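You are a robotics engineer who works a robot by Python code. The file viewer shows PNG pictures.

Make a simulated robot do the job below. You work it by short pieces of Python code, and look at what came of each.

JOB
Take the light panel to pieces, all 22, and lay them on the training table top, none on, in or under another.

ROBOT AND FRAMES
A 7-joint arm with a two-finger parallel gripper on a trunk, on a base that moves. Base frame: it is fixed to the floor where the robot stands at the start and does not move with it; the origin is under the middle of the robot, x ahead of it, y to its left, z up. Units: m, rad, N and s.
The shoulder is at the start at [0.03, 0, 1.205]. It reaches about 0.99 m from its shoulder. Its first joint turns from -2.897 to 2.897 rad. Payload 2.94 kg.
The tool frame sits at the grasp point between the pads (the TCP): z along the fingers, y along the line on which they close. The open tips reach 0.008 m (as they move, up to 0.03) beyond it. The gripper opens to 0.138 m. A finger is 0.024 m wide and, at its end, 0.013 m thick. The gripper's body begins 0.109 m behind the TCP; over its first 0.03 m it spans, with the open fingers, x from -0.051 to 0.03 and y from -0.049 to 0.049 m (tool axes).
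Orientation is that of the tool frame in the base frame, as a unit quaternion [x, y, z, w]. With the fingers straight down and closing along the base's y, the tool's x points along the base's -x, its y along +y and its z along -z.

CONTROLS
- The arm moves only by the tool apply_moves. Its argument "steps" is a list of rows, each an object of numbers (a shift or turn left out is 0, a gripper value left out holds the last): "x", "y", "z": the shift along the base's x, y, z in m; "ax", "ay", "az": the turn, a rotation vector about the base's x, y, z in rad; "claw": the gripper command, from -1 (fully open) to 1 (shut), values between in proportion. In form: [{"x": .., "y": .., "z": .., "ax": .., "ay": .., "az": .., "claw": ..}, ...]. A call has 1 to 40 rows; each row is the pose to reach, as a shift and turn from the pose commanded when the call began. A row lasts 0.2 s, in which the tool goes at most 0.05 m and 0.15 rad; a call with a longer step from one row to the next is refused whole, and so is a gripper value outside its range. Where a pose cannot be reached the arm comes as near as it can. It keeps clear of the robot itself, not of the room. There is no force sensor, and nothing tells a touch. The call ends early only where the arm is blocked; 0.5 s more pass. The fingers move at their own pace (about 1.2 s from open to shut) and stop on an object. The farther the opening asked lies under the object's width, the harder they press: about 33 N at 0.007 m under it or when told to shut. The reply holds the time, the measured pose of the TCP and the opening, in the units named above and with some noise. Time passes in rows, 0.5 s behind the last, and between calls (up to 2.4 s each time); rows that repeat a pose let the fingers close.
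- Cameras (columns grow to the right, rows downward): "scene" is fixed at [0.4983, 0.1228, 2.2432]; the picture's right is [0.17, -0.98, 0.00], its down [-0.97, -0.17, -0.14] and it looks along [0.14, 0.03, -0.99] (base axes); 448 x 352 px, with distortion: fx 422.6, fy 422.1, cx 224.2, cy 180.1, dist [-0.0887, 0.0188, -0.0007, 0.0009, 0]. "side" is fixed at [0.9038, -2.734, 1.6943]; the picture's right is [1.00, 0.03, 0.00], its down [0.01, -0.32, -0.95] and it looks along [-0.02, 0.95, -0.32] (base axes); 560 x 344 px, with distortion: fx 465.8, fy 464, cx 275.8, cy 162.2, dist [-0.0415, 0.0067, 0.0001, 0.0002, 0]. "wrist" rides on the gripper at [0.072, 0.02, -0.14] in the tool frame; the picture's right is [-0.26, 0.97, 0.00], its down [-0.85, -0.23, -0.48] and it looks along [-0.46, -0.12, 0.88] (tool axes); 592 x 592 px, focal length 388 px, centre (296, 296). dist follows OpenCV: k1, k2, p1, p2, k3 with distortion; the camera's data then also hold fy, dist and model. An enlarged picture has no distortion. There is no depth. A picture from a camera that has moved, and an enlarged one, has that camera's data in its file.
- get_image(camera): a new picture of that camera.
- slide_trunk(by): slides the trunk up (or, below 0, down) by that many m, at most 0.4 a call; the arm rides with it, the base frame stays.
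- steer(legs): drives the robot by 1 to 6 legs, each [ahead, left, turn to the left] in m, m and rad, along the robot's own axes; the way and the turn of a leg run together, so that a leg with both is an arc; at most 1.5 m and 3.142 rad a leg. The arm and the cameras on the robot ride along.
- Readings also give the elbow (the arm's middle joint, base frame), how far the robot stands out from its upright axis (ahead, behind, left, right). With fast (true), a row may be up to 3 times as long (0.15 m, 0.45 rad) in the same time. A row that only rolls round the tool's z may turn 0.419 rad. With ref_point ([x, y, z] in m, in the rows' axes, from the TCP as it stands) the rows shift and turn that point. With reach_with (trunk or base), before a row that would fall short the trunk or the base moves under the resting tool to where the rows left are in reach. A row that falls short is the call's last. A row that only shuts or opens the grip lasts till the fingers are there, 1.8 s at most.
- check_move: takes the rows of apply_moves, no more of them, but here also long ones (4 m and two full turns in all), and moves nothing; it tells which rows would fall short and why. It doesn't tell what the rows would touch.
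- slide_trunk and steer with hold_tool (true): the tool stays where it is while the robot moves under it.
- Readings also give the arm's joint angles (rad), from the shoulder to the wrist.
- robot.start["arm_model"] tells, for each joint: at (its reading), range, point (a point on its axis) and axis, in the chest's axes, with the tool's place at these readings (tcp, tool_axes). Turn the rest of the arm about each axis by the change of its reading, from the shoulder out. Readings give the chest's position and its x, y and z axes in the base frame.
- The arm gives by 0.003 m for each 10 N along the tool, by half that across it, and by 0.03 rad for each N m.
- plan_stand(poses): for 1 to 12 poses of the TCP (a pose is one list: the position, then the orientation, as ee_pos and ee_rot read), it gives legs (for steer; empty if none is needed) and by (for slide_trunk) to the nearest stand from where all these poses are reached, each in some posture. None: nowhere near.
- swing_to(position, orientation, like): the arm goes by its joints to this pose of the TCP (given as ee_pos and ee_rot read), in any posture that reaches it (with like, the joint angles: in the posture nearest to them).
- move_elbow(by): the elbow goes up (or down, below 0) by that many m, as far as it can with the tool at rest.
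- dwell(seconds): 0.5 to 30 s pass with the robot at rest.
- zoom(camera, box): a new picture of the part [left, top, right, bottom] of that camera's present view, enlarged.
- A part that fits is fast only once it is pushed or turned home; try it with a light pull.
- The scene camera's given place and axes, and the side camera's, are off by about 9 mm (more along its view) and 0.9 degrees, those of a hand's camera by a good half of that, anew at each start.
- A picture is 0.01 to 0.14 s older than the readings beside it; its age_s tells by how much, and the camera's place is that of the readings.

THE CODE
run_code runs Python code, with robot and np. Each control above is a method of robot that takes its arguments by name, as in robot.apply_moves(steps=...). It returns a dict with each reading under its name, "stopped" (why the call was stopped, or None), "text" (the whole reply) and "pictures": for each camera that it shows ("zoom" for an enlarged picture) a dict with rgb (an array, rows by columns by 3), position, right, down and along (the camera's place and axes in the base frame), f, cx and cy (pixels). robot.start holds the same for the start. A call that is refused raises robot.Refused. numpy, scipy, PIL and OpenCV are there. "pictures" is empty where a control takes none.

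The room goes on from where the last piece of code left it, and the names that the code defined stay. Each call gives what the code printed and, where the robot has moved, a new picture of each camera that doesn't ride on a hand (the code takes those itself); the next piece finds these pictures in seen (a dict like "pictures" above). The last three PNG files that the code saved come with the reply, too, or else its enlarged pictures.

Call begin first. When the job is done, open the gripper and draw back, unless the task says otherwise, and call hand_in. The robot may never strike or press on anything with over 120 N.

Request:
begin()

```text
The code runs in /workdir/runs/start0.
time_s: 0.0
ee_pos: [0.37, -0.1962, 1.2153]
ee_rot: [0.0, 1.0, 0.0, 0.001]
gripper_width: 0.138
joint angles: [0.096, 0.047, -0.443, 1.845, 0.021, 1.255, -0.546]
elbow: [0.0764, -0.019, 1.5623]
trunk travel left (down, up): [-0.425, 0.029]
robot x, y, heading: [-0.0023, -0.0005, 0.002]
stands out: [0.421, 0.283, 0.283, 0.29]
chest position: [0.0006, -0.0, 1.2048]
chest axes: [[1.0, 0.0, 0.0], [0.0, 1.0, 0.0], [0.0, 0.0, 1.0]]
at 0 s; pictures: scene, side
```

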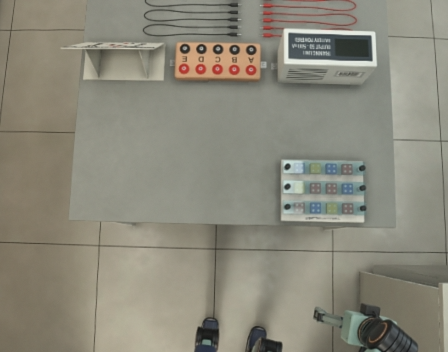

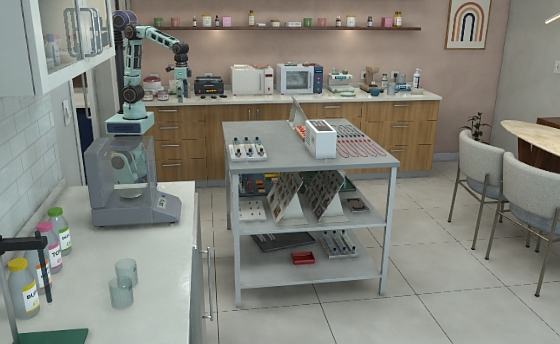

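```python
print(robot.start.keys())
for k,v in robot.start.items():
    if k!='pictures': print(k, v)
a=robot.zoom(camera='scene', box=[270,145,380,235])
b=robot.zoom(camera='side', box=[215,120,290,175])
c=robot.get_image(camera='wrist')
from PIL import Image
Image.fromarray(a['pictures']['zoom']['rgb']).save('a.png')
Image.fromarray(b['pictures']['zoom']['rgb']).save('b.png')
Image.fromarray(c['pictures']['wrist']['rgb']).save('c.png')
print({k:v for k,v in a['pictures']['zoom'].items() if k!='rgb'}, a['pictures']['zoom']['rgb'].shape)
print({k:v for k,v in c['pictures']['wrist'].items() if k!='rgb'})
```

```text
dict_keys(['stopped', 'text', 'time_s', 'ee_pos', 'ee_rot', 'gripper_width', 'joint angles', 'elbow', 'trunk travel left (down, up)', 'robot x, y, heading', 'stands out', 'chest position', 'chest axes', 'pictures', 'arm_model'])
stopped None
text time_s: 0.0
ee_pos: [0.37, -0.1962, 1.2153]
ee_rot: [0.0, 1.0, 0.0, 0.001]
gripper_width: 0.138
joint angles: [0.096, 0.047, -0.443, 1.845, 0.021, 1.255, -0.546]
elbow: [0.0764, -0.019, 1.5623]
trunk travel left (down, up): [-0.425, 0.029]
robot x, y, heading: [-0.0023, -0.0005, 0.002]
stands out: [0.421, 0.283, 0.283, 0.29]
chest position: [0.0006, -0.0, 1.2048]
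chest axes: [[1.0, 0.0, 0.0], [0.0, 1.0, 0.0], [0.0, 0.0, 1.0]]
time_s 0.0
ee_pos [0.37, -0.1962, 1.2153]
ee_rot [0.0, 1.0, 0.0, 0.001]
gripper_width 0.138
joint angles [0.096, 0.047, -0.443, 1.845, 0.021, 1.255, -0.546]
elbow [0.0764, -0.019, 1.5623]
trunk travel left (down, up) [-0.425, 0.029]
robot x, y, heading [-0.0023, -0.0005, 0.002]
stands out [0.421, 0.283, 0.283, 0.29]
chest position [0.0006, -0.0, 1.2048]
chest axes [[1.0, 0.0, 0.0], [0.0, 1.0, 0.0], [0.0, 0.0, 1.0]]
arm_model {'at': [0.09599, 0.04765, -0.44331, 1.84446, 0.02164, 1.25419, -0.54559], 'range': [[-2.86234, 2.86234], [-1.46608, 2.05949], [-2.56563, 2.56563], [0.03491, 2.56563], [-2.86234, 2.86234], [-2.00713, 2.00713], [-3.00197, 3.00197]], 'point': [[0.03, 0.0, -0.14], [0.03, 0.0, 0.0], [0.0351, -0.0005, 0.1079], [0.0764, -0.0192, 0.3581], [0.1768, -0.0793, 0.3558], [0.3702, -0.1967, 0.2817], [0.3702, -0.1967, 0.2117]], 'axis': [[0.0, 0.0, -1.0], [0.0959, 0.9954, 0.0], [0.0473, -0.0046, 0.9989], [0.5131, 0.8581, -0.0204], [0.8124, -0.4931, -0.3113], [0.5189, 0.8548, 0.0001], [0.0001, 0.0001, -1.0]], 'slides': [False, False, False, False, False, False, False], 'tcp': [0.3702, -0.1967, 0.0097], 'tool_axes': [[-1.0, 0.0, -0.0001], [0.0, 1.0, 0.0001], [0.0001, 0.0001, -1.0]]}
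{'position': array([0.4983, 0.1228, 2.2432]), 'right': array([ 0.1748, -0.9846,  0.    ]), 'down': array([-0.9744, -0.1729, -0.1435]), 'along': array([ 0.1413,  0.0251, -0.9896]), 'f': 1630.5, 'cx': -169.1, 'cy': 136.8, 'age_s': 0.062} (352, 448, 3)
{'position': array([ 0.298 , -0.1771,  1.3539]), 'right': array([2.621e-01, 9.651e-01, 7.000e-04]), 'down': array([ 0.8478, -0.2306,  0.4774]), 'along': array([ 0.4609, -0.1245, -0.8787]), 'f': 387.7, 'cx': 296.0, 'cy': 296.0, 'age_s': 0.034}
at 0 s; pictures: a.png, b.png, c.png
```

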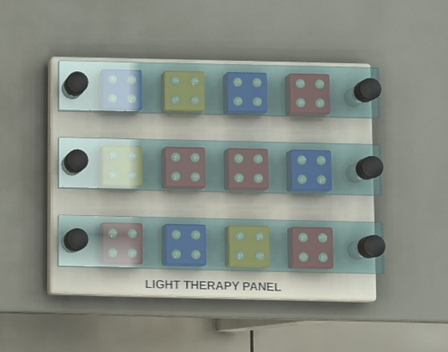

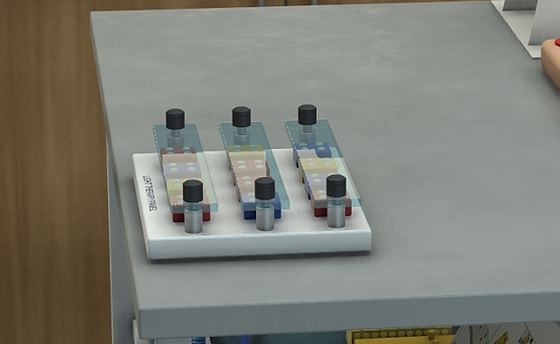

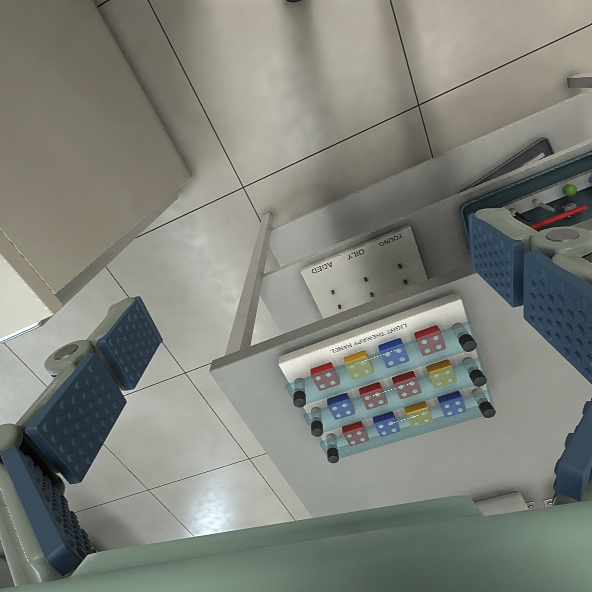

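```python
a=robot.zoom(camera='side', box=[228,132,272,166])
b=robot.zoom(camera='wrist', box=[270,290,510,480])
c=robot.zoom(camera='side', box=[200,80,420,320])
for n,r in zip('abc',(a,b,c)):
    Image.fromarray(r['pictures']['zoom']['rgb']).save(n+'.png'); print(r['pictures']['zoom']['rgb'].shape)
print(robot.start['pictures']['scene'].keys())
```

```text
(344, 560, 3)
(592, 592, 3)
(344, 560, 3)
dict_keys(['position', 'right', 'down', 'along', 'f', 'cx', 'cy', 'fy', 'dist', 'model', 'age_s', 'rgb'])
at 0 s; pictures: a.png, b.png, c.png
```

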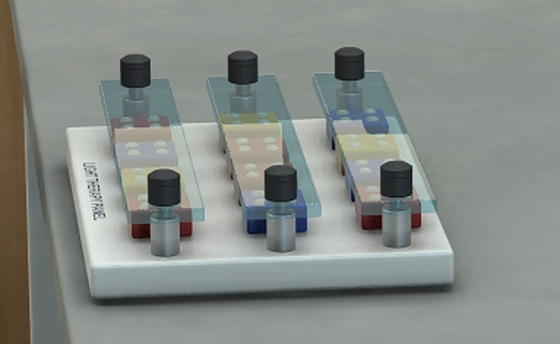

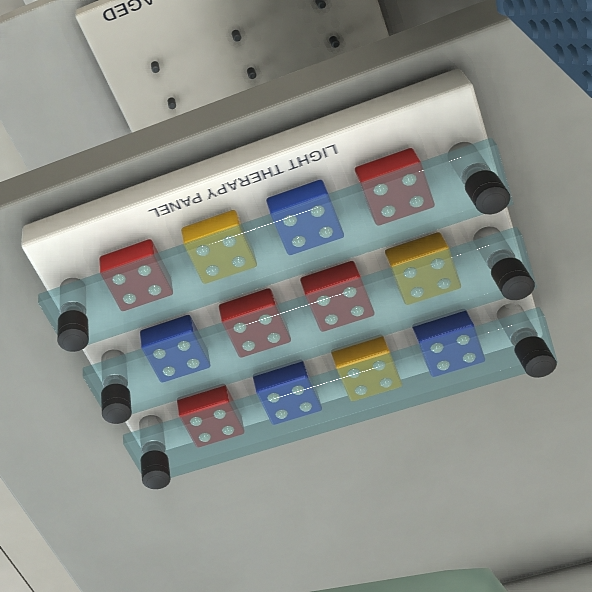

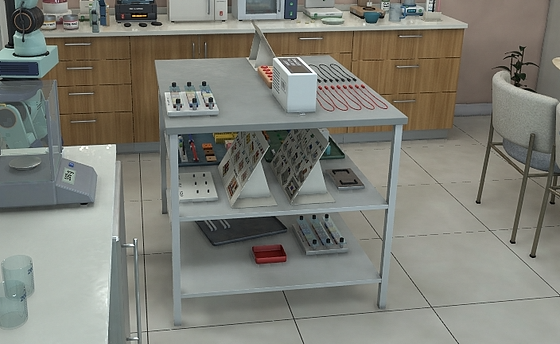

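```python
import cv2
from scipy.spatial.transform import Rotation as Rot
def ray(p,u,v):
    if 'dist' in p and p['dist'] is not None:
        K=np.array([[p['f'],0,p['cx']],[0,p.get('fy',p['f']),p['cy']],[0,0,1]])
        x,y=cv2.undistortPoints(np.array([[[u,v]]],float),K,np.array(p['dist'],float))[0,0]
    else:
        x,y=(u-p['cx'])/p['f'],(v-p['cy'])/p['f']
    d=np.array(p['right'])*x+np.array(p['down'])*y+np.array(p['along'])
    return np.array(p['position'],float), d/np.linalg.norm(d)
def onz(p,u,v,z):
    o,d=ray(p,u,v); return o+d*(z-o[2])/d[2]
def tri(*obs):
    A=np.zeros((3,3));b=np.zeros(3);rs=[ray(*o) for o in obs]
    for o,d in rs:
        M=np.eye(3)-np.outer(d,d);A+=M;b+=M@o
    X=np.linalg.solve(A,b)
    return X,[round(float(np.linalg.norm(np.cross(X-o,d))),4) for o,d in rs]
def proj(p,X):
    d=np.array(X,float)-p['position']; x=d@p['right']/(d@p['along']); y=d@p['down']/(d@p['along'])
    if 'dist' in p and p['dist'] is not None:
        k1,k2,p1,p2,k3=p['dist']; r2=x*x+y*y; s=1+k1*r2+k2*r2*r2+k3*r2**3
        x,y=x*s+2*p1*x*y+p2*(r2+2*x*x), y*s+p1*(r2+2*y*y)+2*p2*x*y
        return np.array([p['cx']+p['f']*x,p['cy']+p.get('fy',p['f'])*y])
    return np.array([p['cx']+p['f']*x,p['cy']+p['f']*y])
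np.set_printoptions(precision=4,suppress=True,linewidth=150)
sc=robot.zoom(camera='scene', box=[270,145,380,235])['pictures']['zoom']
sd=a['pictures']['zoom']; wz=b['pictures']['zoom']
S=[(76,242),(76,162),(76,83),(373,247),(371,168),(369,90)]
D=[(135,59),(242,56),(349,52),(163,175),(280,170),(396,166)]
W=[(493,198),(518,285),(541,363),(73,338),(117,410),(155,476)]
for s,d,w in zip(S,D,W):
    print(tri((sc,*s),(sd,*d),(wz,*w)), tri((sc,*s),(sd,*d)))
s0=robot.start['pictures']['scene']; d0=robot.start['pictures']['side']
print('corner', tri((s0,397,228),(d0,229,165)), tri((s0,69,219),(d0,222,122)))
c=robot.zoom(camera='side', box=[300,215,380,270]); Image.fromarray(c['pictures']['zoom']['rgb']).save('c.png')
```

```text
(array([ 0.6199, -0.0499,  0.9442]), [0.0145, 0.0302, 0.0189]) (array([ 0.615 , -0.0558,  0.9323]), [0.0209, 0.0209])
(array([ 0.6823, -0.04  ,  0.9447]), [0.0156, 0.0303, 0.0181]) (array([ 0.6783, -0.0455,  0.9328]), [0.0215, 0.0215])
(array([ 0.7447, -0.0298,  0.9454]), [0.0165, 0.03, 0.017]) (array([ 0.7417, -0.0351,  0.9338]), [0.0219, 0.0219])
(array([ 0.6594, -0.2824,  0.9422]), [0.013, 0.0283, 0.0181]) (array([ 0.6541, -0.2908,  0.9335]), [0.0193, 0.0193])
(array([ 0.7214, -0.2717,  0.9433]), [0.0136, 0.0276, 0.0172]) (array([ 0.7171, -0.2802,  0.9345]), [0.0192, 0.0192])
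(array([ 0.7835, -0.2618,  0.9438]), [0.014, 0.027, 0.0162]) (array([ 0.78  , -0.2698,  0.935 ]), [0.0192, 0.0192])
corner (array([ 0.6165, -0.4235,  0.8869]), [0.0187, 0.0187]) (array([0.4471, 0.6365, 0.8572]), [0.031, 0.031])
at 0 s; pictures: c.png
```

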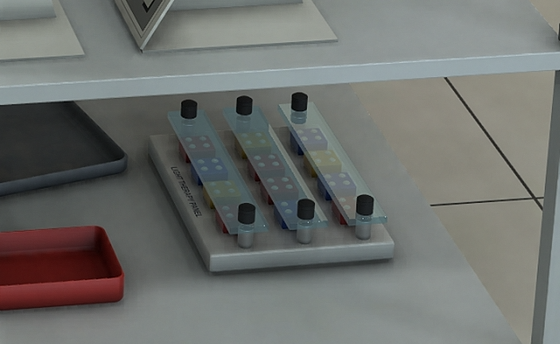

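```python
r=robot.steer(legs=[[0.0,-0.02,0.158],[0.17,-0.03,0]])
print(r['text'])
```

```text
time_s: 2.4
ee_pos: [0.5656, -0.1597, 1.2151]
ee_rot: [-0.077, 0.997, 0.0, 0.0]
gripper_width: 0.138
joint angles: [0.096, 0.047, -0.443, 1.845, 0.021, 1.255, -0.546]
elbow: [0.2493, -0.0332, 1.5624]
trunk travel left (down, up): [-0.425, 0.029]
robot x, y, heading: [0.1685, -0.0251, 0.158]
stands out: [0.421, 0.283, 0.283, 0.29]
chest position: [0.1687, -0.0235, 1.2047]
chest axes: [[0.9879, 0.1552, -0.0002], [-0.1552, 0.9879, 0.0], [0.0002, 0.0, 1.0]]
at 2 s; pictures: scene, side
```

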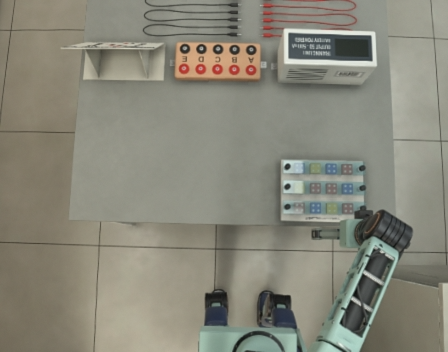

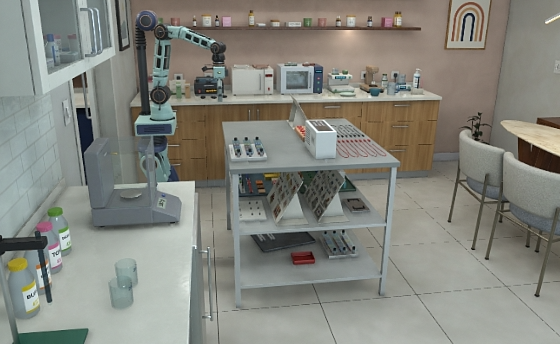

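```python
R0=np.diag([-1.,1,-1])
def Rd(yaw): return Rot.from_euler('z',yaw).as_matrix()@R0
class C: pass
G=C(); G.last=r; G.claw=-1
def meas(n=4):
    rs=[robot.get_image(camera='side') for _ in range(n)]
    G.last=rs[-1]
    return np.mean([x['ee_pos'] for x in rs],0), Rot.from_quat([x['ee_rot'] for x in rs]).mean().as_matrix()
def sync():
    G.p,G.R=meas(6)
def rows_to(pts,step=0.04,astep=0.12):
    # pts: list of (pos,R,claw[,step])
    rows=[];p0,Ra=G.p.copy(),G.R.copy()
    for w in pts:
        p1=p0 if w[0] is None else np.array(w[0],float); Rb=Ra if w[1] is None else w[1]; cl=w[2]
        st=w[3] if len(w)>3 else step
        rv=Rot.from_matrix(Rb@Ra.T).as_rotvec()
        n=max(1,int(np.ceil(max(np.linalg.norm(p1-p0)/st,np.linalg.norm(rv)/astep)-1e-9)))
        for i in range(1,n+1):
            rows.append((p0+(p1-p0)*i/n, Rot.from_rotvec(rv*i/n).as_matrix()@Ra, cl))
        p0,Ra=p1,Rb
    return rows
def fmt(rows):
    out=[]
    for p,R,cl in rows:
        d=p-G.p; rv=Rot.from_matrix(R@G.R.T).as_rotvec()
        o=dict(x=float(d[0]),y=float(d[1]),z=float(d[2]),ax=float(rv[0]),ay=float(rv[1]),az=float(rv[2]))
        if cl is not None: o['claw']=float(cl)
        out.append(o)
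    return out
def path(pts,step=0.04,astep=0.12,verbose=False):
    rows=rows_to(pts,step,astep)
    while rows:
        ch,rows=rows[:40],rows[40:]
        r=robot.apply_moves(steps=fmt(ch)); G.last=r
        G.p,G.R=ch[-1][0].copy(),ch[-1][1].copy()
        e=np.array(r['ee_pos'])-G.p; ea=Rot.from_matrix(Rot.from_quat(r['ee_rot']).as_matrix()@G.R.T).as_rotvec()
        if verbose: print('pos',r['ee_pos'],'err',e,'aerr',ea,'w',r['gripper_width'])
        if r['stopped'] or np.linalg.norm(e)>0.008 or np.linalg.norm(ea)>0.05:
            print(r['text']); sync(); raise RuntimeError('stopped %s err %s %s'%(r['stopped'],e,ea))
    return r
def go(p=None,R=None,claw=None,step=0.04,verbose=True): return path([(p,R,claw)],step=step,verbose=verbose)
def wr(name=None):
    r=robot.get_image(camera='wrist'); p=r['pictures']['wrist']; p['ee_pos']=np.array(r['ee_pos']);p['ee_rot']=np.array(r['ee_rot']);p['w']=r['gripper_width']
    if name: Image.fromarray(p['rgb']).save(name+'.png')
    return p
def zm(cam,box,name=None):
    r=robot.zoom(camera=cam,box=[int(round(x)) for x in box]); p=r['pictures']['zoom'];p['ee_pos']=np.array(r['ee_pos']);p['ee_rot']=np.array(r['ee_rot']);p['w']=r['gripper_width']
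    if name: Image.fromarray(p['rgb']).save(name+'.png')
    return p
sync(); print(G.p,G.R)
TH=0.158
V=[]
V.append(wr('a'))
go([0.62,-0.15,1.08],Rd(TH)); V.append(wr('b')); print(G.last['text'])
go([0.68,-0.20,1.10],Rd(TH+np.pi/2)); V.append(wr('c')); print(G.last['text'])
```

```text
Traceback (most recent call last):
  File "code5", line 51, in <module>
    sync(); print(G.p,G.R)
    ~~~~^^
  File "code5", line 10, in sync
    G.p,G.R=meas(6)
            ~~~~^^^
  File "code5", line 8, in meas
    return np.mean([x['ee_pos'] for x in rs],0), Rot.from_quat([x['ee_rot'] for x in rs]).mean().as_matrix()
                    ~^^^^^^^^^^
KeyError: 'ee_pos'
at 2 s; pictures: none, as the robot has not moved
```

```python
r=robot.get_image(camera='wrist'); print(r.keys(), r['text'])
r=robot.dwell(seconds=0.5); print(r.keys())
```

```text
dict_keys(['stopped', 'text', 'taken', 'pictures']) taken
dict_keys(['stopped', 'text', 'time_s', 'ee_pos', 'ee_rot', 'gripper_width', 'joint angles', 'elbow', 'trunk travel left (down, up)', 'robot x, y, heading', 'stands out', 'chest position', 'chest axes', 'pictures'])
at 3 s; pictures: scene, side
```

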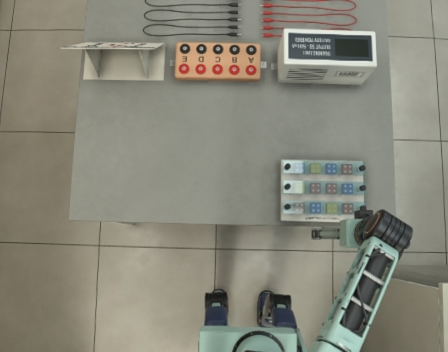

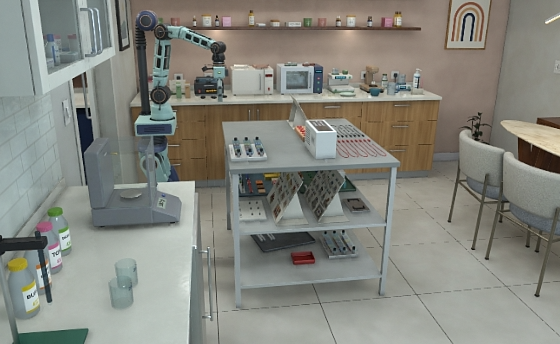

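```python
def meas(n=4):
    rs=[robot.dwell(seconds=0.5) for _ in range(n)]
    G.last=rs[-1]; G.sd=np.std([x['ee_pos'] for x in rs],0)
    return np.mean([x['ee_pos'] for x in rs],0), Rot.from_quat([x['ee_rot'] for x in rs]).mean().as_matrix()
def tag(p):
    p['ee_pos']=np.array(G.last['ee_pos']);p['ee_rot']=np.array(G.last['ee_rot']);p['w']=G.last['gripper_width'];p['cp']=G.p.copy();p['cR']=G.R.copy();return p
def wr(name=None):
    p=tag(robot.get_image(camera='wrist')['pictures']['wrist'])
    if name: Image.fromarray(p['rgb']).save(name+'.png')
    return p
def zm(cam,box,name=None):
    p=tag(robot.zoom(camera=cam,box=[int(round(x)) for x in box])['pictures']['zoom'])
    if name: Image.fromarray(p['rgb']).save(name+'.png')
    return p
G.p,G.R=meas(10); print(G.p,G.R,G.sd)
TH=0.158
V=[]
V.append(wr('a'))
go([0.62,-0.15,1.08],Rd(TH)); V.append(wr('b')); print(G.last['text'])
go([0.68,-0.20,1.10],Rd(TH+np.pi/2)); V.append(wr('c')); print(G.last['text'])
```

```text
[ 0.566  -0.1597  1.2152] [[-0.9881 -0.1535  0.    ]
 [-0.1535  0.9881  0.    ]
 [-0.      0.     -1.    ]] [0. 0. 0.]
pos [0.619, -0.151, 1.0774] err [-0.001  -0.001  -0.0026] aerr [ 0.0017  0.0041 -0.0018] w 0.138
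time_s: 9.3
ee_pos: [0.619, -0.151, 1.0774]
ee_rot: [-0.078, 0.997, 0.001, -0.002]
gripper_width: 0.138
joint angles: [0.126, 0.337, -0.396, 1.915, 0.159, 0.925, -0.597]
elbow: [0.349, -0.0278, 1.5373]
joints allow a turn about the tool's z of: [4.363, -2.618]
trunk travel left (down, up): [-0.425, 0.029]
robot x, y, heading: [0.1703, -0.0246, 0.155]
stands out: [0.478, 0.283, 0.283, 0.289]
chest position: [0.1687, -0.0235, 1.2047]
chest axes: [[0.9879, 0.1552, 0.0004], [-0.1552, 0.9879, -0.0001], [-0.0004, 0.0, 1.0]]
pos [0.6812, -0.2014, 1.099] err [ 0.0012 -0.0014 -0.001 ] aerr [-0.0013 -0.0015  0.0021] w 0.138
time_s: 12.5
ee_pos: [0.6812, -0.2014, 1.099]
ee_rot: [0.761, -0.648, 0.001, 0.0]
gripper_width: 0.138
joint angles: [0.459, 0.464, -0.077, 1.614, 0.04, 1.063, -2.124]
elbow: [0.3829, -0.0796, 1.5094]
joints allow a turn about the tool's z of: [5.934, -1.047]
trunk travel left (down, up): [-0.425, 0.029]
robot x, y, heading: [0.1703, -0.0246, 0.155]
stands out: [0.57, 0.283, 0.283, 0.351]
chest position: [0.169, -0.0234, 1.2047]
chest axes: [[0.9879, 0.1552, 0.0], [-0.1552, 0.9879, -0.0001], [-0.0001, 0.0001, 1.0]]
at 13 s; pictures: scene, side, a.png, b.png, c.png
```

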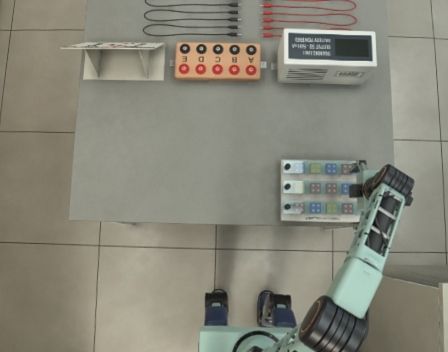

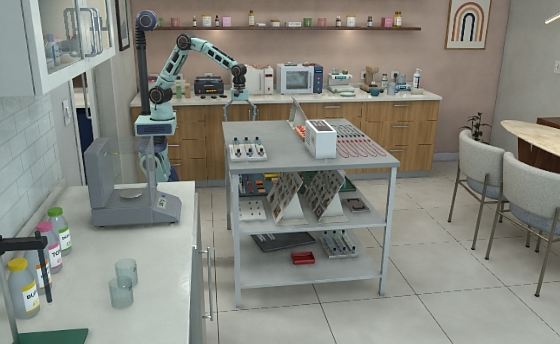

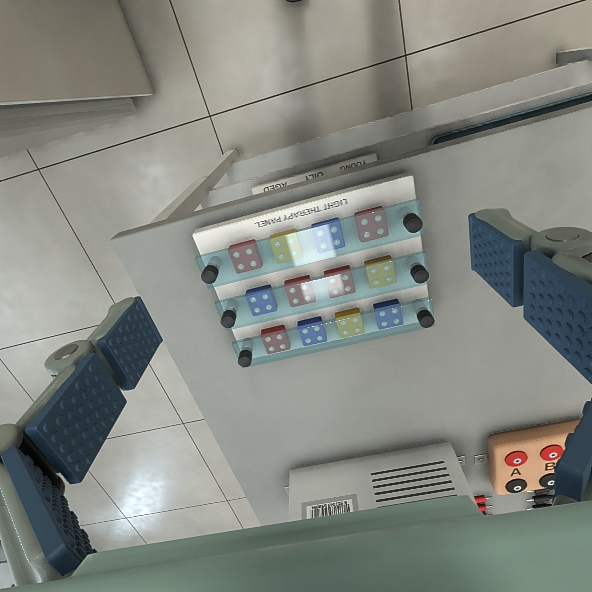

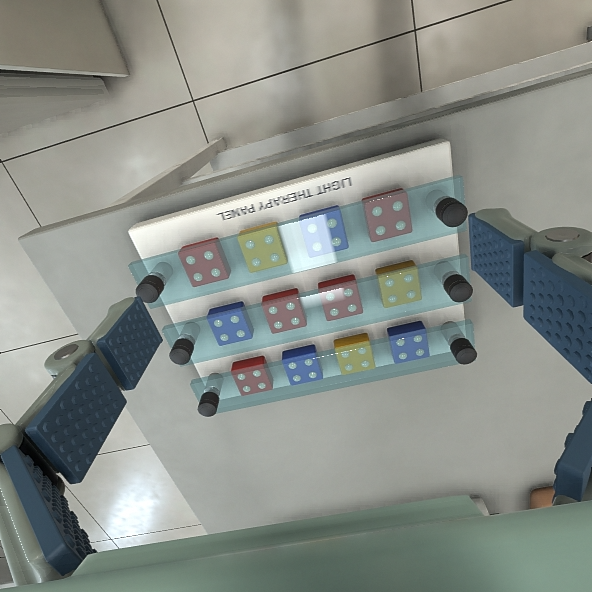

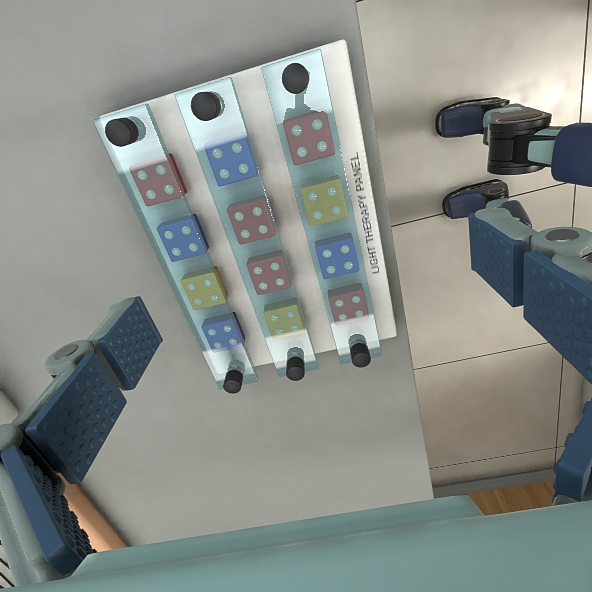

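```python
go([0.66,-0.14,1.03],Rd(TH+np.pi/2)); V.append(wr('a'))
p=zm('wrist',[260,300,420,460],'b')
go([0.70,-0.10,1.08],Rd(TH-np.pi/2)); V.append(wr('c')); print(G.last['text'])
```

```text
pos [0.6595, -0.1396, 1.0285] err [-0.0005  0.0004 -0.0015] aerr [-0.0013 -0.0015  0.0005] w 0.138
pos [0.7016, -0.0998, 1.0788] err [ 0.0016  0.0002 -0.0012] aerr [-0.0015  0.0013  0.0021] w 0.138
time_s: 19.4
ee_pos: [0.7016, -0.0998, 1.0788]
ee_rot: [0.648, 0.761, -0.001, 0.0]
gripper_width: 0.138
joint angles: [-0.237, 0.583, -0.763, 1.669, 0.447, 1.072, 0.908]
elbow: [0.4123, 0.0432, 1.4911]
joints allow a turn about the tool's z of: [2.443, -5.061]
trunk travel left (down, up): [-0.425, 0.029]
robot x, y, heading: [0.1703, -0.0246, 0.155]
stands out: [0.605, 0.283, 0.283, 0.283]
chest position: [0.1691, -0.0235, 1.2046]
chest axes: [[0.9879, 0.1552, 0.0], [-0.1552, 0.9879, 0.0], [0.0, 0.0, 1.0]]
at 19 s; pictures: scene, side, a.png, b.png, c.png
```

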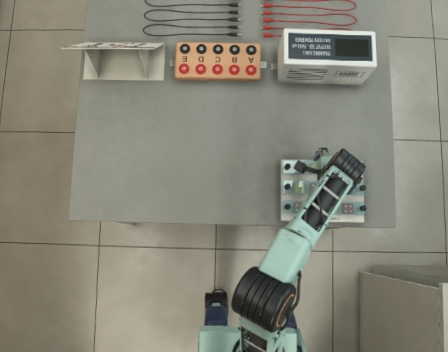

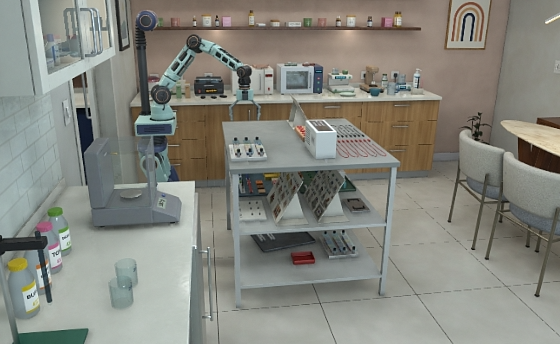

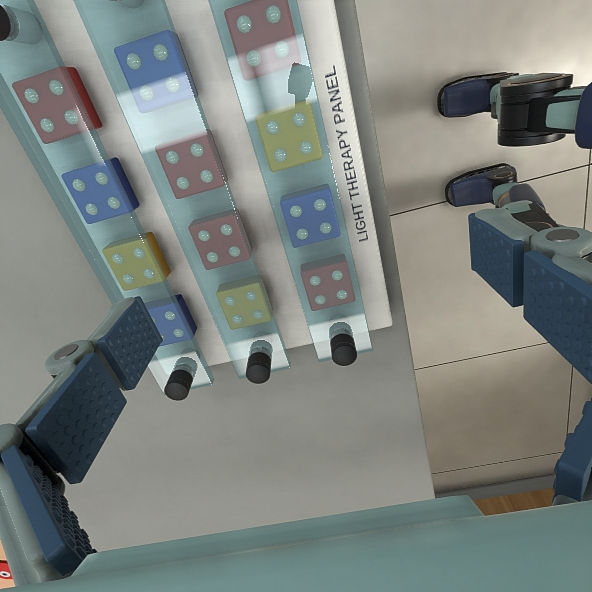

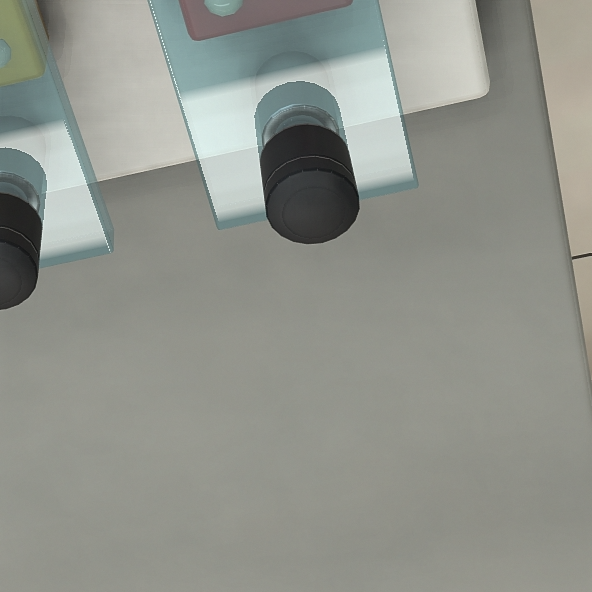

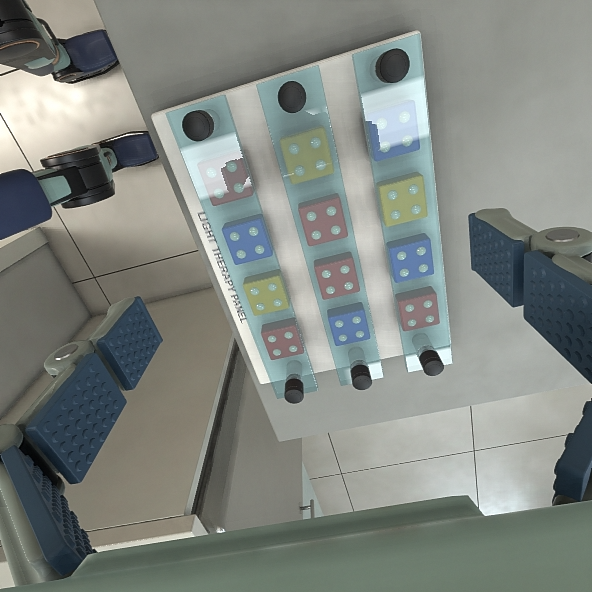

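```python
from scipy import ndimage as ndi
from scipy.optimize import least_squares
# cap order: (row0 near..row2 far) left, then right
man=[[(412,223),(419,273),(425,318),(210,274),(228,319),(245,358)],
[(451,212),(458,288),(462,349),(149,289),(182,351),(208,404)],
[(360,354),(295,367),(233,381),(295,78),(206,105),(121,132)],
[(343,349),(258,367),(179,385),None,None,None],
[(198,125),(292,96),(392,65),(293,391),(361,378),(431,363)]]
def darkblob(p,uv,rad=24,th=75):
    im=p['rgb'].astype(float); g=im.max(2); blue=im[...,2]-im[...,0]
    m=(g<th)&(blue<18); m=ndi.binary_closing(ndi.binary_opening(m,iterations=1),iterations=2); m=ndi.binary_fill_holes(m)
    lab,n=ndi.label(m); l=lab[int(uv[1]),int(uv[0])]
    if l==0: return None,0
    ys,xs=np.nonzero(lab==l); return np.array([xs.mean()+.5,ys.mean()+.5]),len(xs)
obs=[]
for i,ms in enumerate(man):
    for j,uv in enumerate(ms):
        if uv is None: continue
        c,a_=darkblob(V[i],uv,th=85); print(i,j,uv,c,a_)
        obs.append((i,j,c))
for p in V:
    R=Rot.from_quat(p['ee_rot']).as_matrix(); print(R.T@(p['position']-p['ee_pos']), R.T@p['along'], p['cR'].T@(p['position']-p['cp']),p['cR'].T@p['along'])
```

```text
0 0 (412, 223) [412.7544 222.9564] 287
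0 1 (419, 273) [419.5824 273.8333] 255
0 2 (425, 318) [425.5858 318.7833] 233
0 3 (210, 274) [209.7971 274.3787] 239
0 4 (228, 319) [228.608  318.9085] 213
0 5 (245, 358) [245.1717 358.399 ] 198
1 0 (451, 212) [451.5874 212.2923] 698
1 1 (458, 288) [458.1197 288.2555] 589
1 2 (462, 349) [463.4022 351.1427] 501
1 3 (149, 289) [150.9468 288.2447] 517
1 4 (182, 351) [182.9649 350.4177] 413
1 5 (208, 404) [209.4751 403.2784] 361
2 0 (360, 354) [360.3636 355.1717] 396
2 1 (295, 367) [295.5348 368.9866] 374
2 2 (233, 381) [233.3967 381.6766] 368
2 3 (295, 78) [295.4516  78.4563] 641
2 4 (206, 105) [205.8851 106.131 ] 683
2 5 (121, 132) [121.7591 131.9615] 741
3 0 (343, 349) [343.6218 349.5115] 698
3 1 (258, 367) [258.8526 367.9438] 658
3 2 (179, 385) [178.9429 384.9769] 648
4 0 (198, 125) [198.1476 125.5585] 769
4 1 (292, 96) [291.9965  97.0568] 713
4 2 (392, 65) [392.5503  66.1361] 915
4 3 (293, 391) [293.9555 390.757 ] 393
4 4 (361, 378) [360.77   376.8325] 400
4 5 (431, 363) [430.7663 362.0133] 413
[ 0.0729  0.0174 -0.1391] [-0.4597 -0.1236  0.8795] [ 0.0729  0.0174 -0.1391] [-0.4597 -0.1236  0.8795]
[ 0.0721  0.0184 -0.1394] [-0.4603 -0.1261  0.8789] [ 0.0727  0.0174 -0.1371] [-0.4567 -0.1249  0.8809]
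[ 0.0727  0.0203 -0.1384] [-0.4613 -0.1236  0.8786] [ 0.0741  0.0194 -0.1375] [-0.4603 -0.1238  0.8791]
[ 0.0726  0.0191 -0.1402] [-0.4583 -0.1251  0.88  ] [ 0.0719  0.0197 -0.1388] [-0.4571 -0.126   0.8805]
[ 0.0708  0.0187 -0.1407] [-0.4608 -0.1247  0.8787] [ 0.071   0.0204 -0.1394] [-0.4622 -0.1251  0.8779]
at 19 s; pictures: none, as the robot has not moved
```

```python
def corr(p,x):
    M=np.array([p['right'],p['down'],p['along']]).T
    U,_,Vt=np.linalg.svd(M); M=U@Vt
    q=dict(p); M2=M@Rot.from_rotvec(x[3:6]).as_matrix()
    q['position']=p['position']+M@x[:3]; q['right'],q['down'],q['along']=M2.T
    return q
X0=np.array([[0.62,-0.05,.93],[.68,-.04,.93],[.745,-.03,.93],[.66,-.28,.93],[.72,-.27,.93],[.78,-.26,.93]])
def res(x):
    X=x[6:].reshape(-1,3); out=[]
    for i,j,c in obs: out+=list(proj(corr(V[i],x[:6]),X[j])-c)
    out+=list(x[:3]/0.005*0.7)+list(x[3:6]/0.009*0.7)
    return np.array(out)
s=least_squares(res,np.r_[np.zeros(6),X0.ravel()])
print(s.x[:6]); CAP=s.x[6:].reshape(-1,3); print(CAP); print(np.sqrt(np.mean(s.fun**2)), s.fun.round(1))
print(np.sqrt(np.diag(np.linalg.inv(s.jac.T@s.jac)))[:9])
print(np.linalg.norm(CAP[:3]-CAP[3:],axis=1), np.linalg.norm(np.diff(CAP,axis=0),axis=1), np.arctan2(*(CAP[:3]-CAP[3:]).T[[1,0]])-np.pi/2)
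XC=s.x[:6]
```

```text
[-0.0017 -0.0004 -0.0011 -0.0027 -0.0068  0.0102]
[[ 0.6395 -0.0425  0.9379]
 [ 0.7039 -0.0331  0.9381]
 [ 0.7685 -0.0236  0.9378]
 [ 0.6742 -0.2811  0.938 ]
 [ 0.7382 -0.2716  0.9379]
 [ 0.8024 -0.2622  0.9379]]
0.4432174204284319 [ 0.6 -0.3  0.6  0.1  0.5  0.   0.2 -0.1  0.2 -0.   0.3  0.  -0.   0.4 -0.1  0.4 -0.2  0.2 -0.2  1.  -0.4  1.  -0.2  0.6  0.   0.3 -0.4  0.3 -0.9
  0.6  0.4 -0.3  0.2 -0.3 -0.2 -0.2  0.3 -0.5  0.6 -0.6  0.5 -0.6  0.2  0.1 -0.   0.  -0.3  0.1 -0.3 -0.8 -0.5 -0.8 -0.7 -0.5 -0.2 -0.1 -0.2 -0.2
 -0.5  0.8]
[0.0009 0.0036 0.0063 0.0031 0.0029 0.0067 0.0008 0.0011 0.0077]
[0.2411 0.2409 0.241 ] [0.065  0.0653 0.2741 0.0648 0.0648] [0.1442 0.1431 0.1411]
at 19 s; pictures: none, as the robot has not moved
```

```python
PH=0.144
def Rt(yaw,tilt): return Rd(yaw)@Rot.from_euler('y',-tilt).as_matrix()
print(Rt(0,0.5)[:,2])
rows=rows_to([([0.69,0.0,1.03],Rt(PH-np.pi/2,0.65),None)])
print(robot.check_move(steps=fmt(rows))['text'])
go([0.69,0.0,1.03],Rt(PH-np.pi/2,0.65)); V.append(wr('a'))
uv=proj(corr(V[-1],XC),CAP[1]); zm('wrist',[uv[0]-60,uv[1]-70,uv[0]+60,uv[1]+50],'b')
go([0.71,-0.11,1.08],Rt(PH-np.pi/2,-0.45)); V.append(wr('c'))
```

```text
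[ 0.4794  0.     -0.8776]
every row is in reach
pos [0.6905, -0.0019, 1.0292] err [ 0.0005 -0.0019 -0.0008] aerr [-0.0021 -0.0051  0.0011] w 0.138
pos [0.71, -0.1129, 1.0779] err [ 0.     -0.0029 -0.0021] aerr [ 0.0051 -0.0036  0.0003] w 0.138
at 24 s; pictures: scene, side, a.png, b.png, c.png
```

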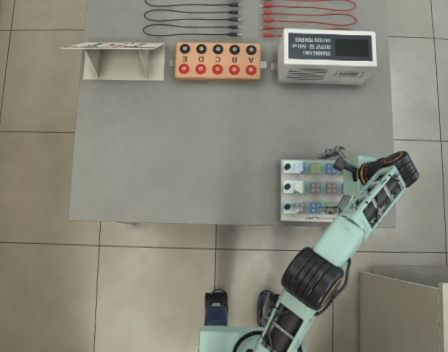

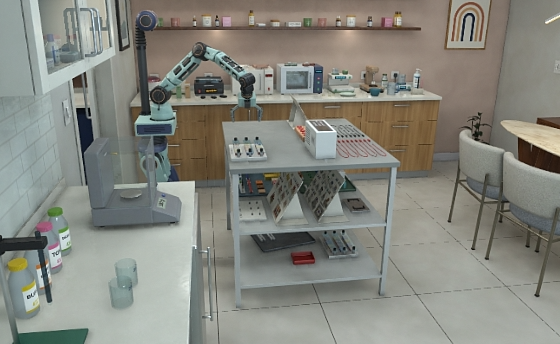

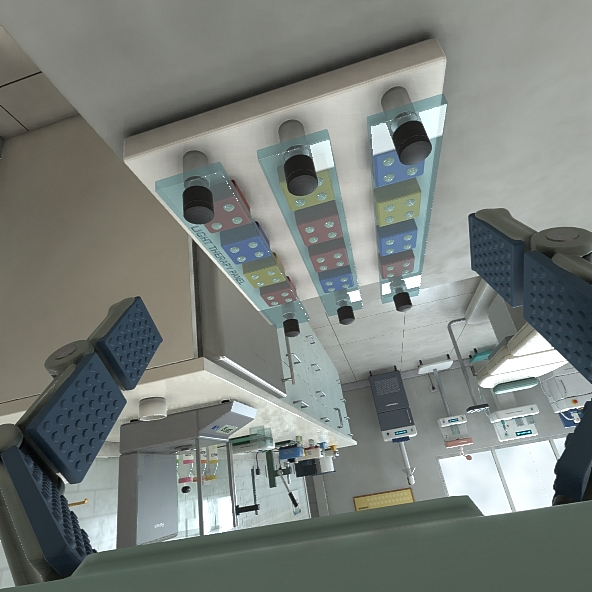

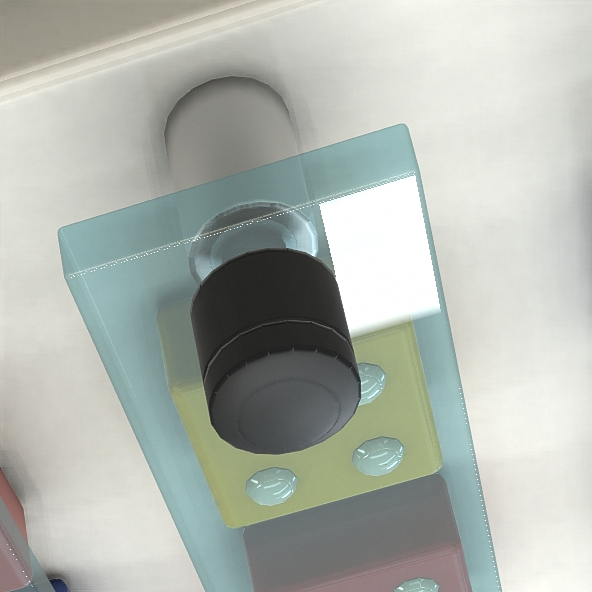

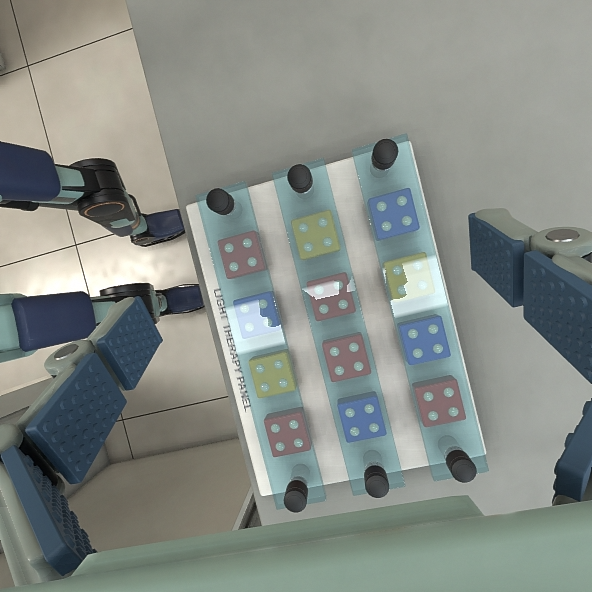

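```python
man+= [[(198,205),(301,175),(412,143),None,(346,315),(402,301)],[(220,201),(300,178),(385,153),(296,495),(377,481),(461,465)]]
for i in (5,6):
    for j,uv in enumerate(man[i]):
        if uv is None: continue
        c,a_=darkblob(V[i],uv,th=85); print(i,j,uv,c,a_)
        if c is not None and np.linalg.norm(c-uv)<3: obs.append((i,j,c))
s=least_squares(res,s.x)
print(s.x[:6]); CAP=s.x[6:].reshape(-1,3); print(CAP); print(np.sqrt(np.mean(s.fun**2)), s.fun.round(1))
print(np.sqrt(np.diag(np.linalg.inv(s.jac.T@s.jac)))[:9]); XC=s.x[:6]
def big(p,box,k=4,name='a'):
    im=Image.fromarray(p['rgb']).crop(box); im=im.resize((im.width*k,im.height*k),Image.BICUBIC); im.save(name+'.png')
```

```text
5 0 (198, 205) [198.2853 204.9504] 1048
5 1 (301, 175) [300.0637 174.6348] 1068
5 2 (412, 143) [411.2006 141.0553] 1149
5 4 (346, 315) [345.5042 314.6097] 237
5 5 (402, 301) [402.0763 300.8347] 236
6 0 (220, 201) [220.274  201.7297] 553
6 1 (300, 178) [300.0964 178.5309] 550
6 2 (385, 153) [384.6343 154.1919] 633
6 3 (296, 495) [296.1416 496.3232] 611
6 4 (377, 481) [376.289  481.5472] 635
6 5 (461, 465) [460.8783 465.8275] 690
[-0.0004  0.0012 -0.0042 -0.0008 -0.0077 -0.0022]
[[ 0.6377 -0.0422  0.9397]
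 [ 0.7021 -0.032   0.9397]
 [ 0.7668 -0.0217  0.9393]
 [ 0.6756 -0.2816  0.9396]
 [ 0.7398 -0.2714  0.9391]
 [ 0.8044 -0.2612  0.9387]]
0.8388547989854381 [ 0.6 -0.1  0.7  0.2  0.7  0.3 -0.1  0.1 -0.   0.   0.1  0.1 -0.6  0.  -0.5  0.  -0.4  0.  -0.7  0.5 -0.8  0.3 -0.5 -0.1 -0.   1.  -0.3  0.6 -0.7
  0.6 -0.6  0.1 -0.3  0.1 -0.2  0.2  0.6 -0.4  1.1 -0.8  1.5 -1.2 -1.4 -0.4 -2.1 -0.7 -2.6 -0.7 -0.9 -1.1 -1.1 -1.1 -1.1 -0.9  1.3 -0.3  2.2  0.
  2.7  0.5  1.5  0.   1.8  0.2  0.4  0.7  0.4  0.8  0.5  0.9 -0.3  0.1 -0.5  0.2 -0.4  0.5 -0.1  0.2 -0.6 -0.1 -0.6 -0.2]
[0.0008 0.001  0.0017 0.0027 0.0025 0.004  0.0005 0.0007 0.0007]
at 24 s; pictures: none, as the robot has not moved
```

```python
nv=len(V)
def res2(x):
    X=x[6:24].reshape(-1,3); D=x[24:].reshape(-1,6); out=[]
    Q=[corr(V[i],x[:6]+D[i]) for i in range(nv)]
    for i,j,c in obs: out+=list((proj(Q[i],X[j])-c)/0.4)
    out+=list(x[:3]/0.004)+list(x[3:6]/0.008)+list((D[:,:3]/0.0007).ravel())+list((D[:,3:]/0.002).ravel())
    return np.array(out)
s2=least_squares(res2,np.r_[s.x,np.zeros(6*nv)])
XC=s2.x[:6]; CAP=s2.x[6:24].reshape(-1,3); DD=s2.x[24:].reshape(-1,6); print(XC,'\n',CAP,'\n',DD, np.sqrt(np.mean(s2.fun**2)))
print(np.sqrt(np.diag(np.linalg.inv(s2.jac.T@s2.jac)))[:9])
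Q=[corr(V[i],XC+DD[i]) for i in range(nv)]
print(np.linalg.norm(CAP[:3]-CAP[3:],axis=1), np.linalg.norm(np.diff(CAP,axis=0),axis=1), np.arctan2(*(CAP[:3]-CAP[3:]).T[[1,0]])-np.pi/2)
big(V[5],(110,30,470,270),3,'a'); big(V[6],(170,120,430,300),4,'b'); big(V[4],(140,20,440,220),4,'c')
```

```text
[-0.0013  0.0016 -0.0008  0.0001 -0.0049 -0.0005] 
 [[ 0.6384 -0.0434  0.9405]
 [ 0.702  -0.0333  0.9404]
 [ 0.7659 -0.0231  0.9398]
 [ 0.6756 -0.2797  0.9402]
 [ 0.7391 -0.2696  0.94  ]
 [ 0.8028 -0.2596  0.9396]] 
 [[ 0.0001  0.      0.0001 -0.0002  0.0003 -0.0003]
 [-0.0001  0.0001 -0.0002 -0.0002 -0.0007 -0.0016]
 [-0.0002  0.0002 -0.0004 -0.0011 -0.0005  0.0006]
 [ 0.0002 -0.0003  0.0003  0.0009  0.0007  0.0006]
 [-0.0009 -0.0007  0.0003  0.0009 -0.001  -0.0019]
 [ 0.0009  0.0003 -0.0003  0.0001  0.001   0.0016]
 [ 0.      0.0003  0.0002 -0.0004 -0.0001  0.0009]] 0.4038856782918601
[0.0009 0.0009 0.0019 0.0021 0.0029 0.0041 0.0006 0.0007 0.0011]
[0.2392 0.2392 0.2394] [0.0644 0.0647 0.272  0.0644 0.0645] [0.1561 0.156  0.155 ]
at 24 s; pictures: a.png, b.png, c.png
```

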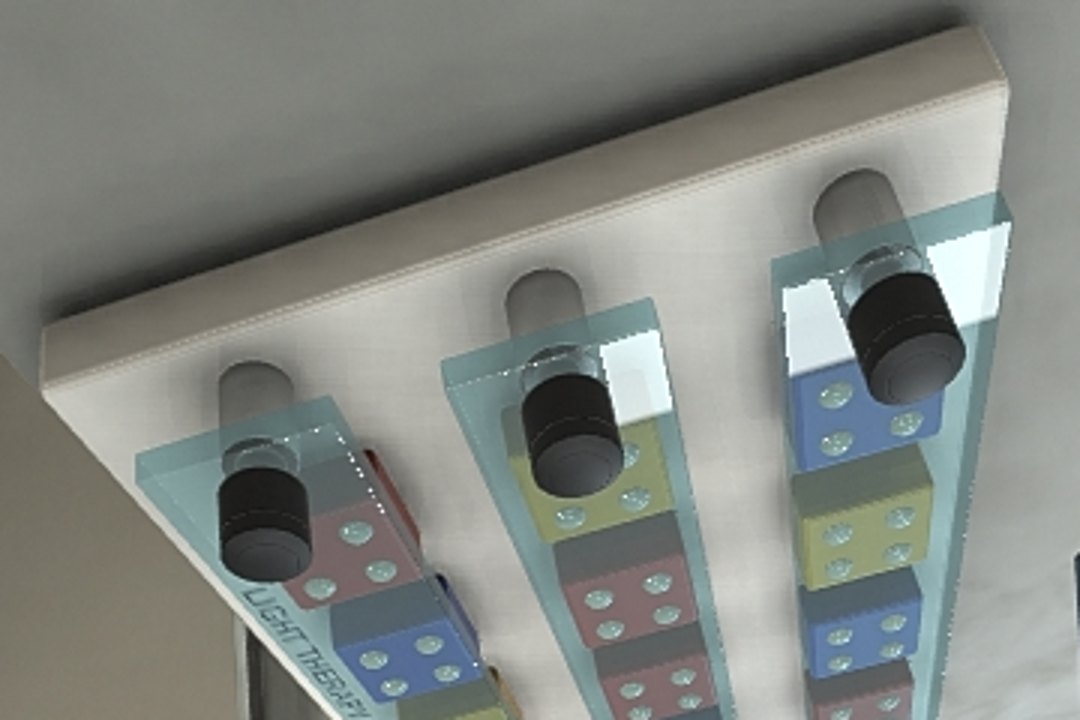

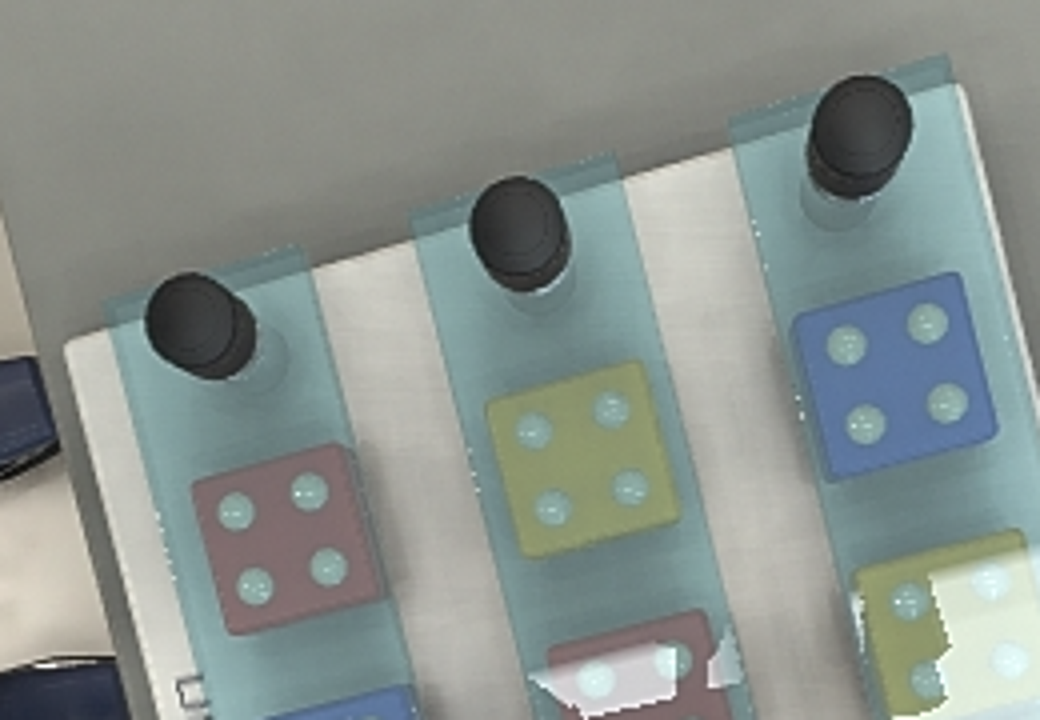

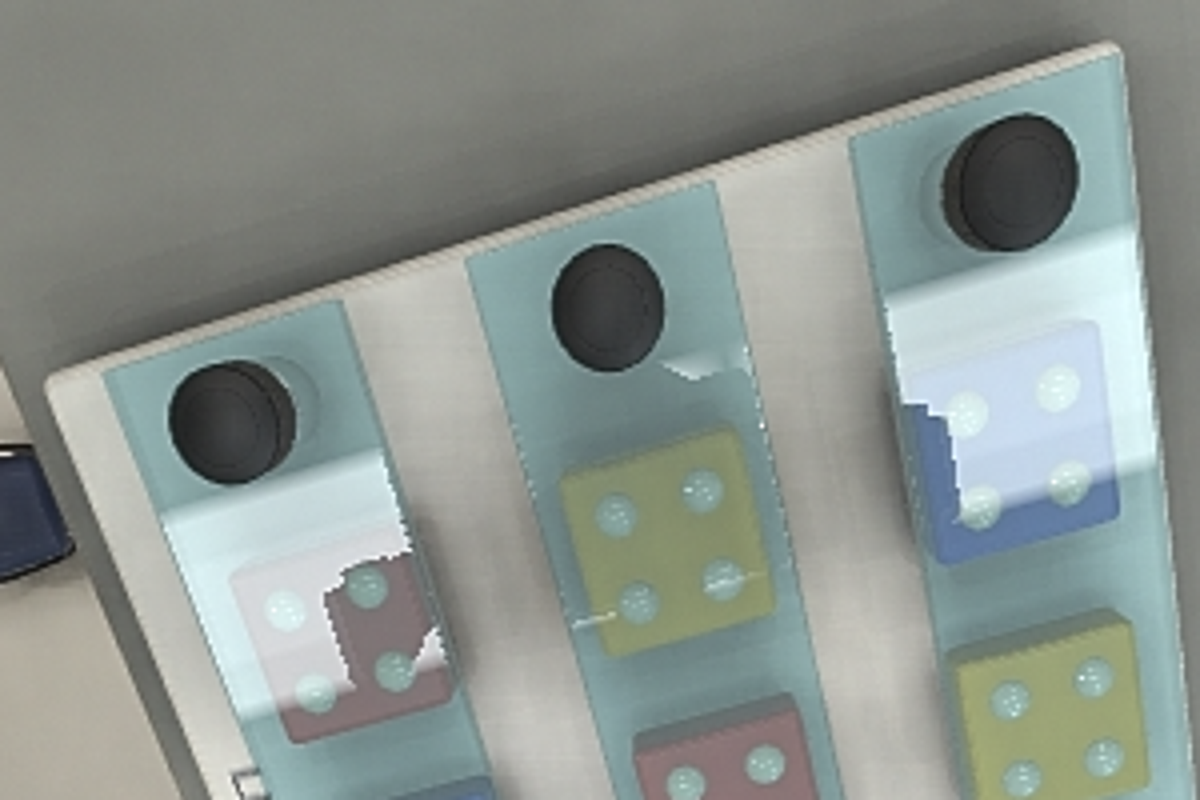

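```python
PH=0.156
eu=np.array([np.cos(PH),np.sin(PH),0]); ev=np.array([-np.sin(PH),np.cos(PH),0]); ez=np.array([0,0,1.])
O=CAP.mean(0)*[1,1,0]
def L(X): X=np.array(X)-O; return np.stack([X@eu,X@ev,X[...,2]],-1)
def Wd(u,v,z): return O+u*eu+v*ev+z*ez
A=lambda x,y:(Q[5],110+x/3,30+y/3); B=lambda x,y:(Q[6],170+x/4,120+y/4); Cc=lambda x,y:(Q[4],140+x/4,20+y/4)
def T(n,*o):
    X,e=tri(*o); print(n,L(X),e); return X
print(O,L(CAP))
T('base top near-left',A(40,388),B(62,342),Cc(44,376))
T('base top far-left',A(1009,84),B(963,80),Cc(1121,42))
T('strip1 top near',A(447,392),B(408,212),Cc(466,257))
T('strip1 top far',A(660,327),B(613,152),Cc(717,181))
T('strip0 top near',A(137,478),B(101,300),Cc(103,373))
T('strip2 top far',A(1014,221),B(948,53),Cc(1123,52))
T('mod1 top corner',A(544,546),B(526,561),Cc(607,659))
T('mod1 top corner',A(675,512),B(682,519),Cc(778,614))
T('led',A(569,517),B(552,507),Cc(638,603))
T('led',A(635,498),B(630,488),Cc(721,580))
T('cap top',A(577,460),B(518,227),Cc(608,303))
# vertical edges
def hz(o,X):
    p,d=ray(*o); t=((X-p)[:2]@d[:2])/(d[:2]@d[:2]); return (p+t*d)
X=tri(A(40,388),B(62,342),Cc(44,376))[0]; print('base bottom',L(hz(A(45,322),X)))
X=tri(A(1009,84),B(963,80),Cc(1121,42))[0]; print('base bottom',L(hz(A(980,22),X)))
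X=tri(A(447,392),B(408,212),Cc(466,257))[0]; print('strip bottom',L(hz(A(441,361),X)))
print('cap near bottom edge', L(hz(A(562,374),CAP[1]+0.009*ev)), 'cap far top edge',L(hz(A(580,498),CAP[1]-0.009*ev)))
print('cap dia',np.linalg.norm(onz(*Cc(552,307),0.945)-onz(*Cc(665,307),0.945)))
print('table corner',T('t',(Q[1],19,237),(Q[0],111,238),(Q[4],279,441)))
```

```text
[ 0.7206 -0.1515  0.    ] [[-0.0645  0.1195  0.9405]
 [-0.0001  0.1196  0.9404]
 [ 0.0646  0.1197  0.9398]
 [-0.0644 -0.1197  0.9402]
 [-0.0001 -0.1196  0.94  ]
 [ 0.0644 -0.1196  0.9396]]
base top near-left [-0.1054  0.1352  0.9023] [0.0002, 0.0004, 0.0004]
base top far-left [0.0938 0.1347 0.903 ] [0.0001, 0.0001, 0.0]
strip1 top near [-0.0205  0.1322  0.9331] [0.0001, 0.0003, 0.0004]
strip1 top far [0.021  0.132  0.9329] [0.0001, 0.0004, 0.0004]
strip0 top near [-0.085   0.1325  0.9317] [0.0003, 0.0003, 0.0001]
strip2 top far [0.0853 0.1321 0.9332] [0.0001, 0.0005, 0.0004]
mod1 top corner [-0.0164  0.0614  0.9197] [0.0002, 0.0004, 0.0004]
mod1 top corner [0.0167 0.0614 0.9206] [0.0001, 0.0002, 0.0002]
led [-0.0081  0.0703  0.9204] [0.0, 0.0, 0.0]
led [0.008  0.0701 0.9201] [0.0002, 0.0001, 0.0002]
cap top [0.0001 0.1198 0.9469] [0.0002, 0.0004, 0.0006]
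base bottom [-0.1048  0.1348  0.8829]
base bottom [0.0942 0.1349 0.8848]
strip bottom [-0.0207  0.1322  0.9252]
cap near bottom edge [0.0013 0.1285 0.9337] cap far top edge [-0.0016  0.1107  0.9487]
cap dia 0.017843556990956494
t [-0.1214 -0.2497  0.8765] [0.0003, 0.0016, 0.0014]
table corner [ 0.6395 -0.417   0.8765]
at 24 s; pictures: none, as the robot has not moved
```

```python
def cl(w): return float(np.clip(1-w/0.069,-1,1))
YAW=PH-np.pi/2
go(Wd(0,0.25,1.03),Rd(YAW))
F=[]
for w,n in ((0.055,'a'),(0.034,'b'),(0.018,'c')):
    go(claw=cl(w)); F.append(zm('wrist',[220,170,420,370],n))
```

```text
pos [0.6815, 0.0963, 1.0305] err [-0.0003  0.0008  0.0005] aerr [-0.0024 -0.0059 -0.0003] w 0.138
pos [0.681, 0.0958, 1.0304] err [-0.0008  0.0003  0.0004] aerr [-0.0024 -0.0059 -0.0003] w 0.0555
pos [0.6824, 0.0949, 1.0307] err [ 0.0006 -0.0006  0.0007] aerr [-0.0024 -0.0059 -0.0003] w 0.0339
pos [0.6824, 0.0949, 1.0308] err [ 0.0006 -0.0006  0.0008] aerr [-0.0024 -0.0059 -0.0003] w 0.0179
at 29 s; pictures: scene, side, a.png, b.png, c.png
```

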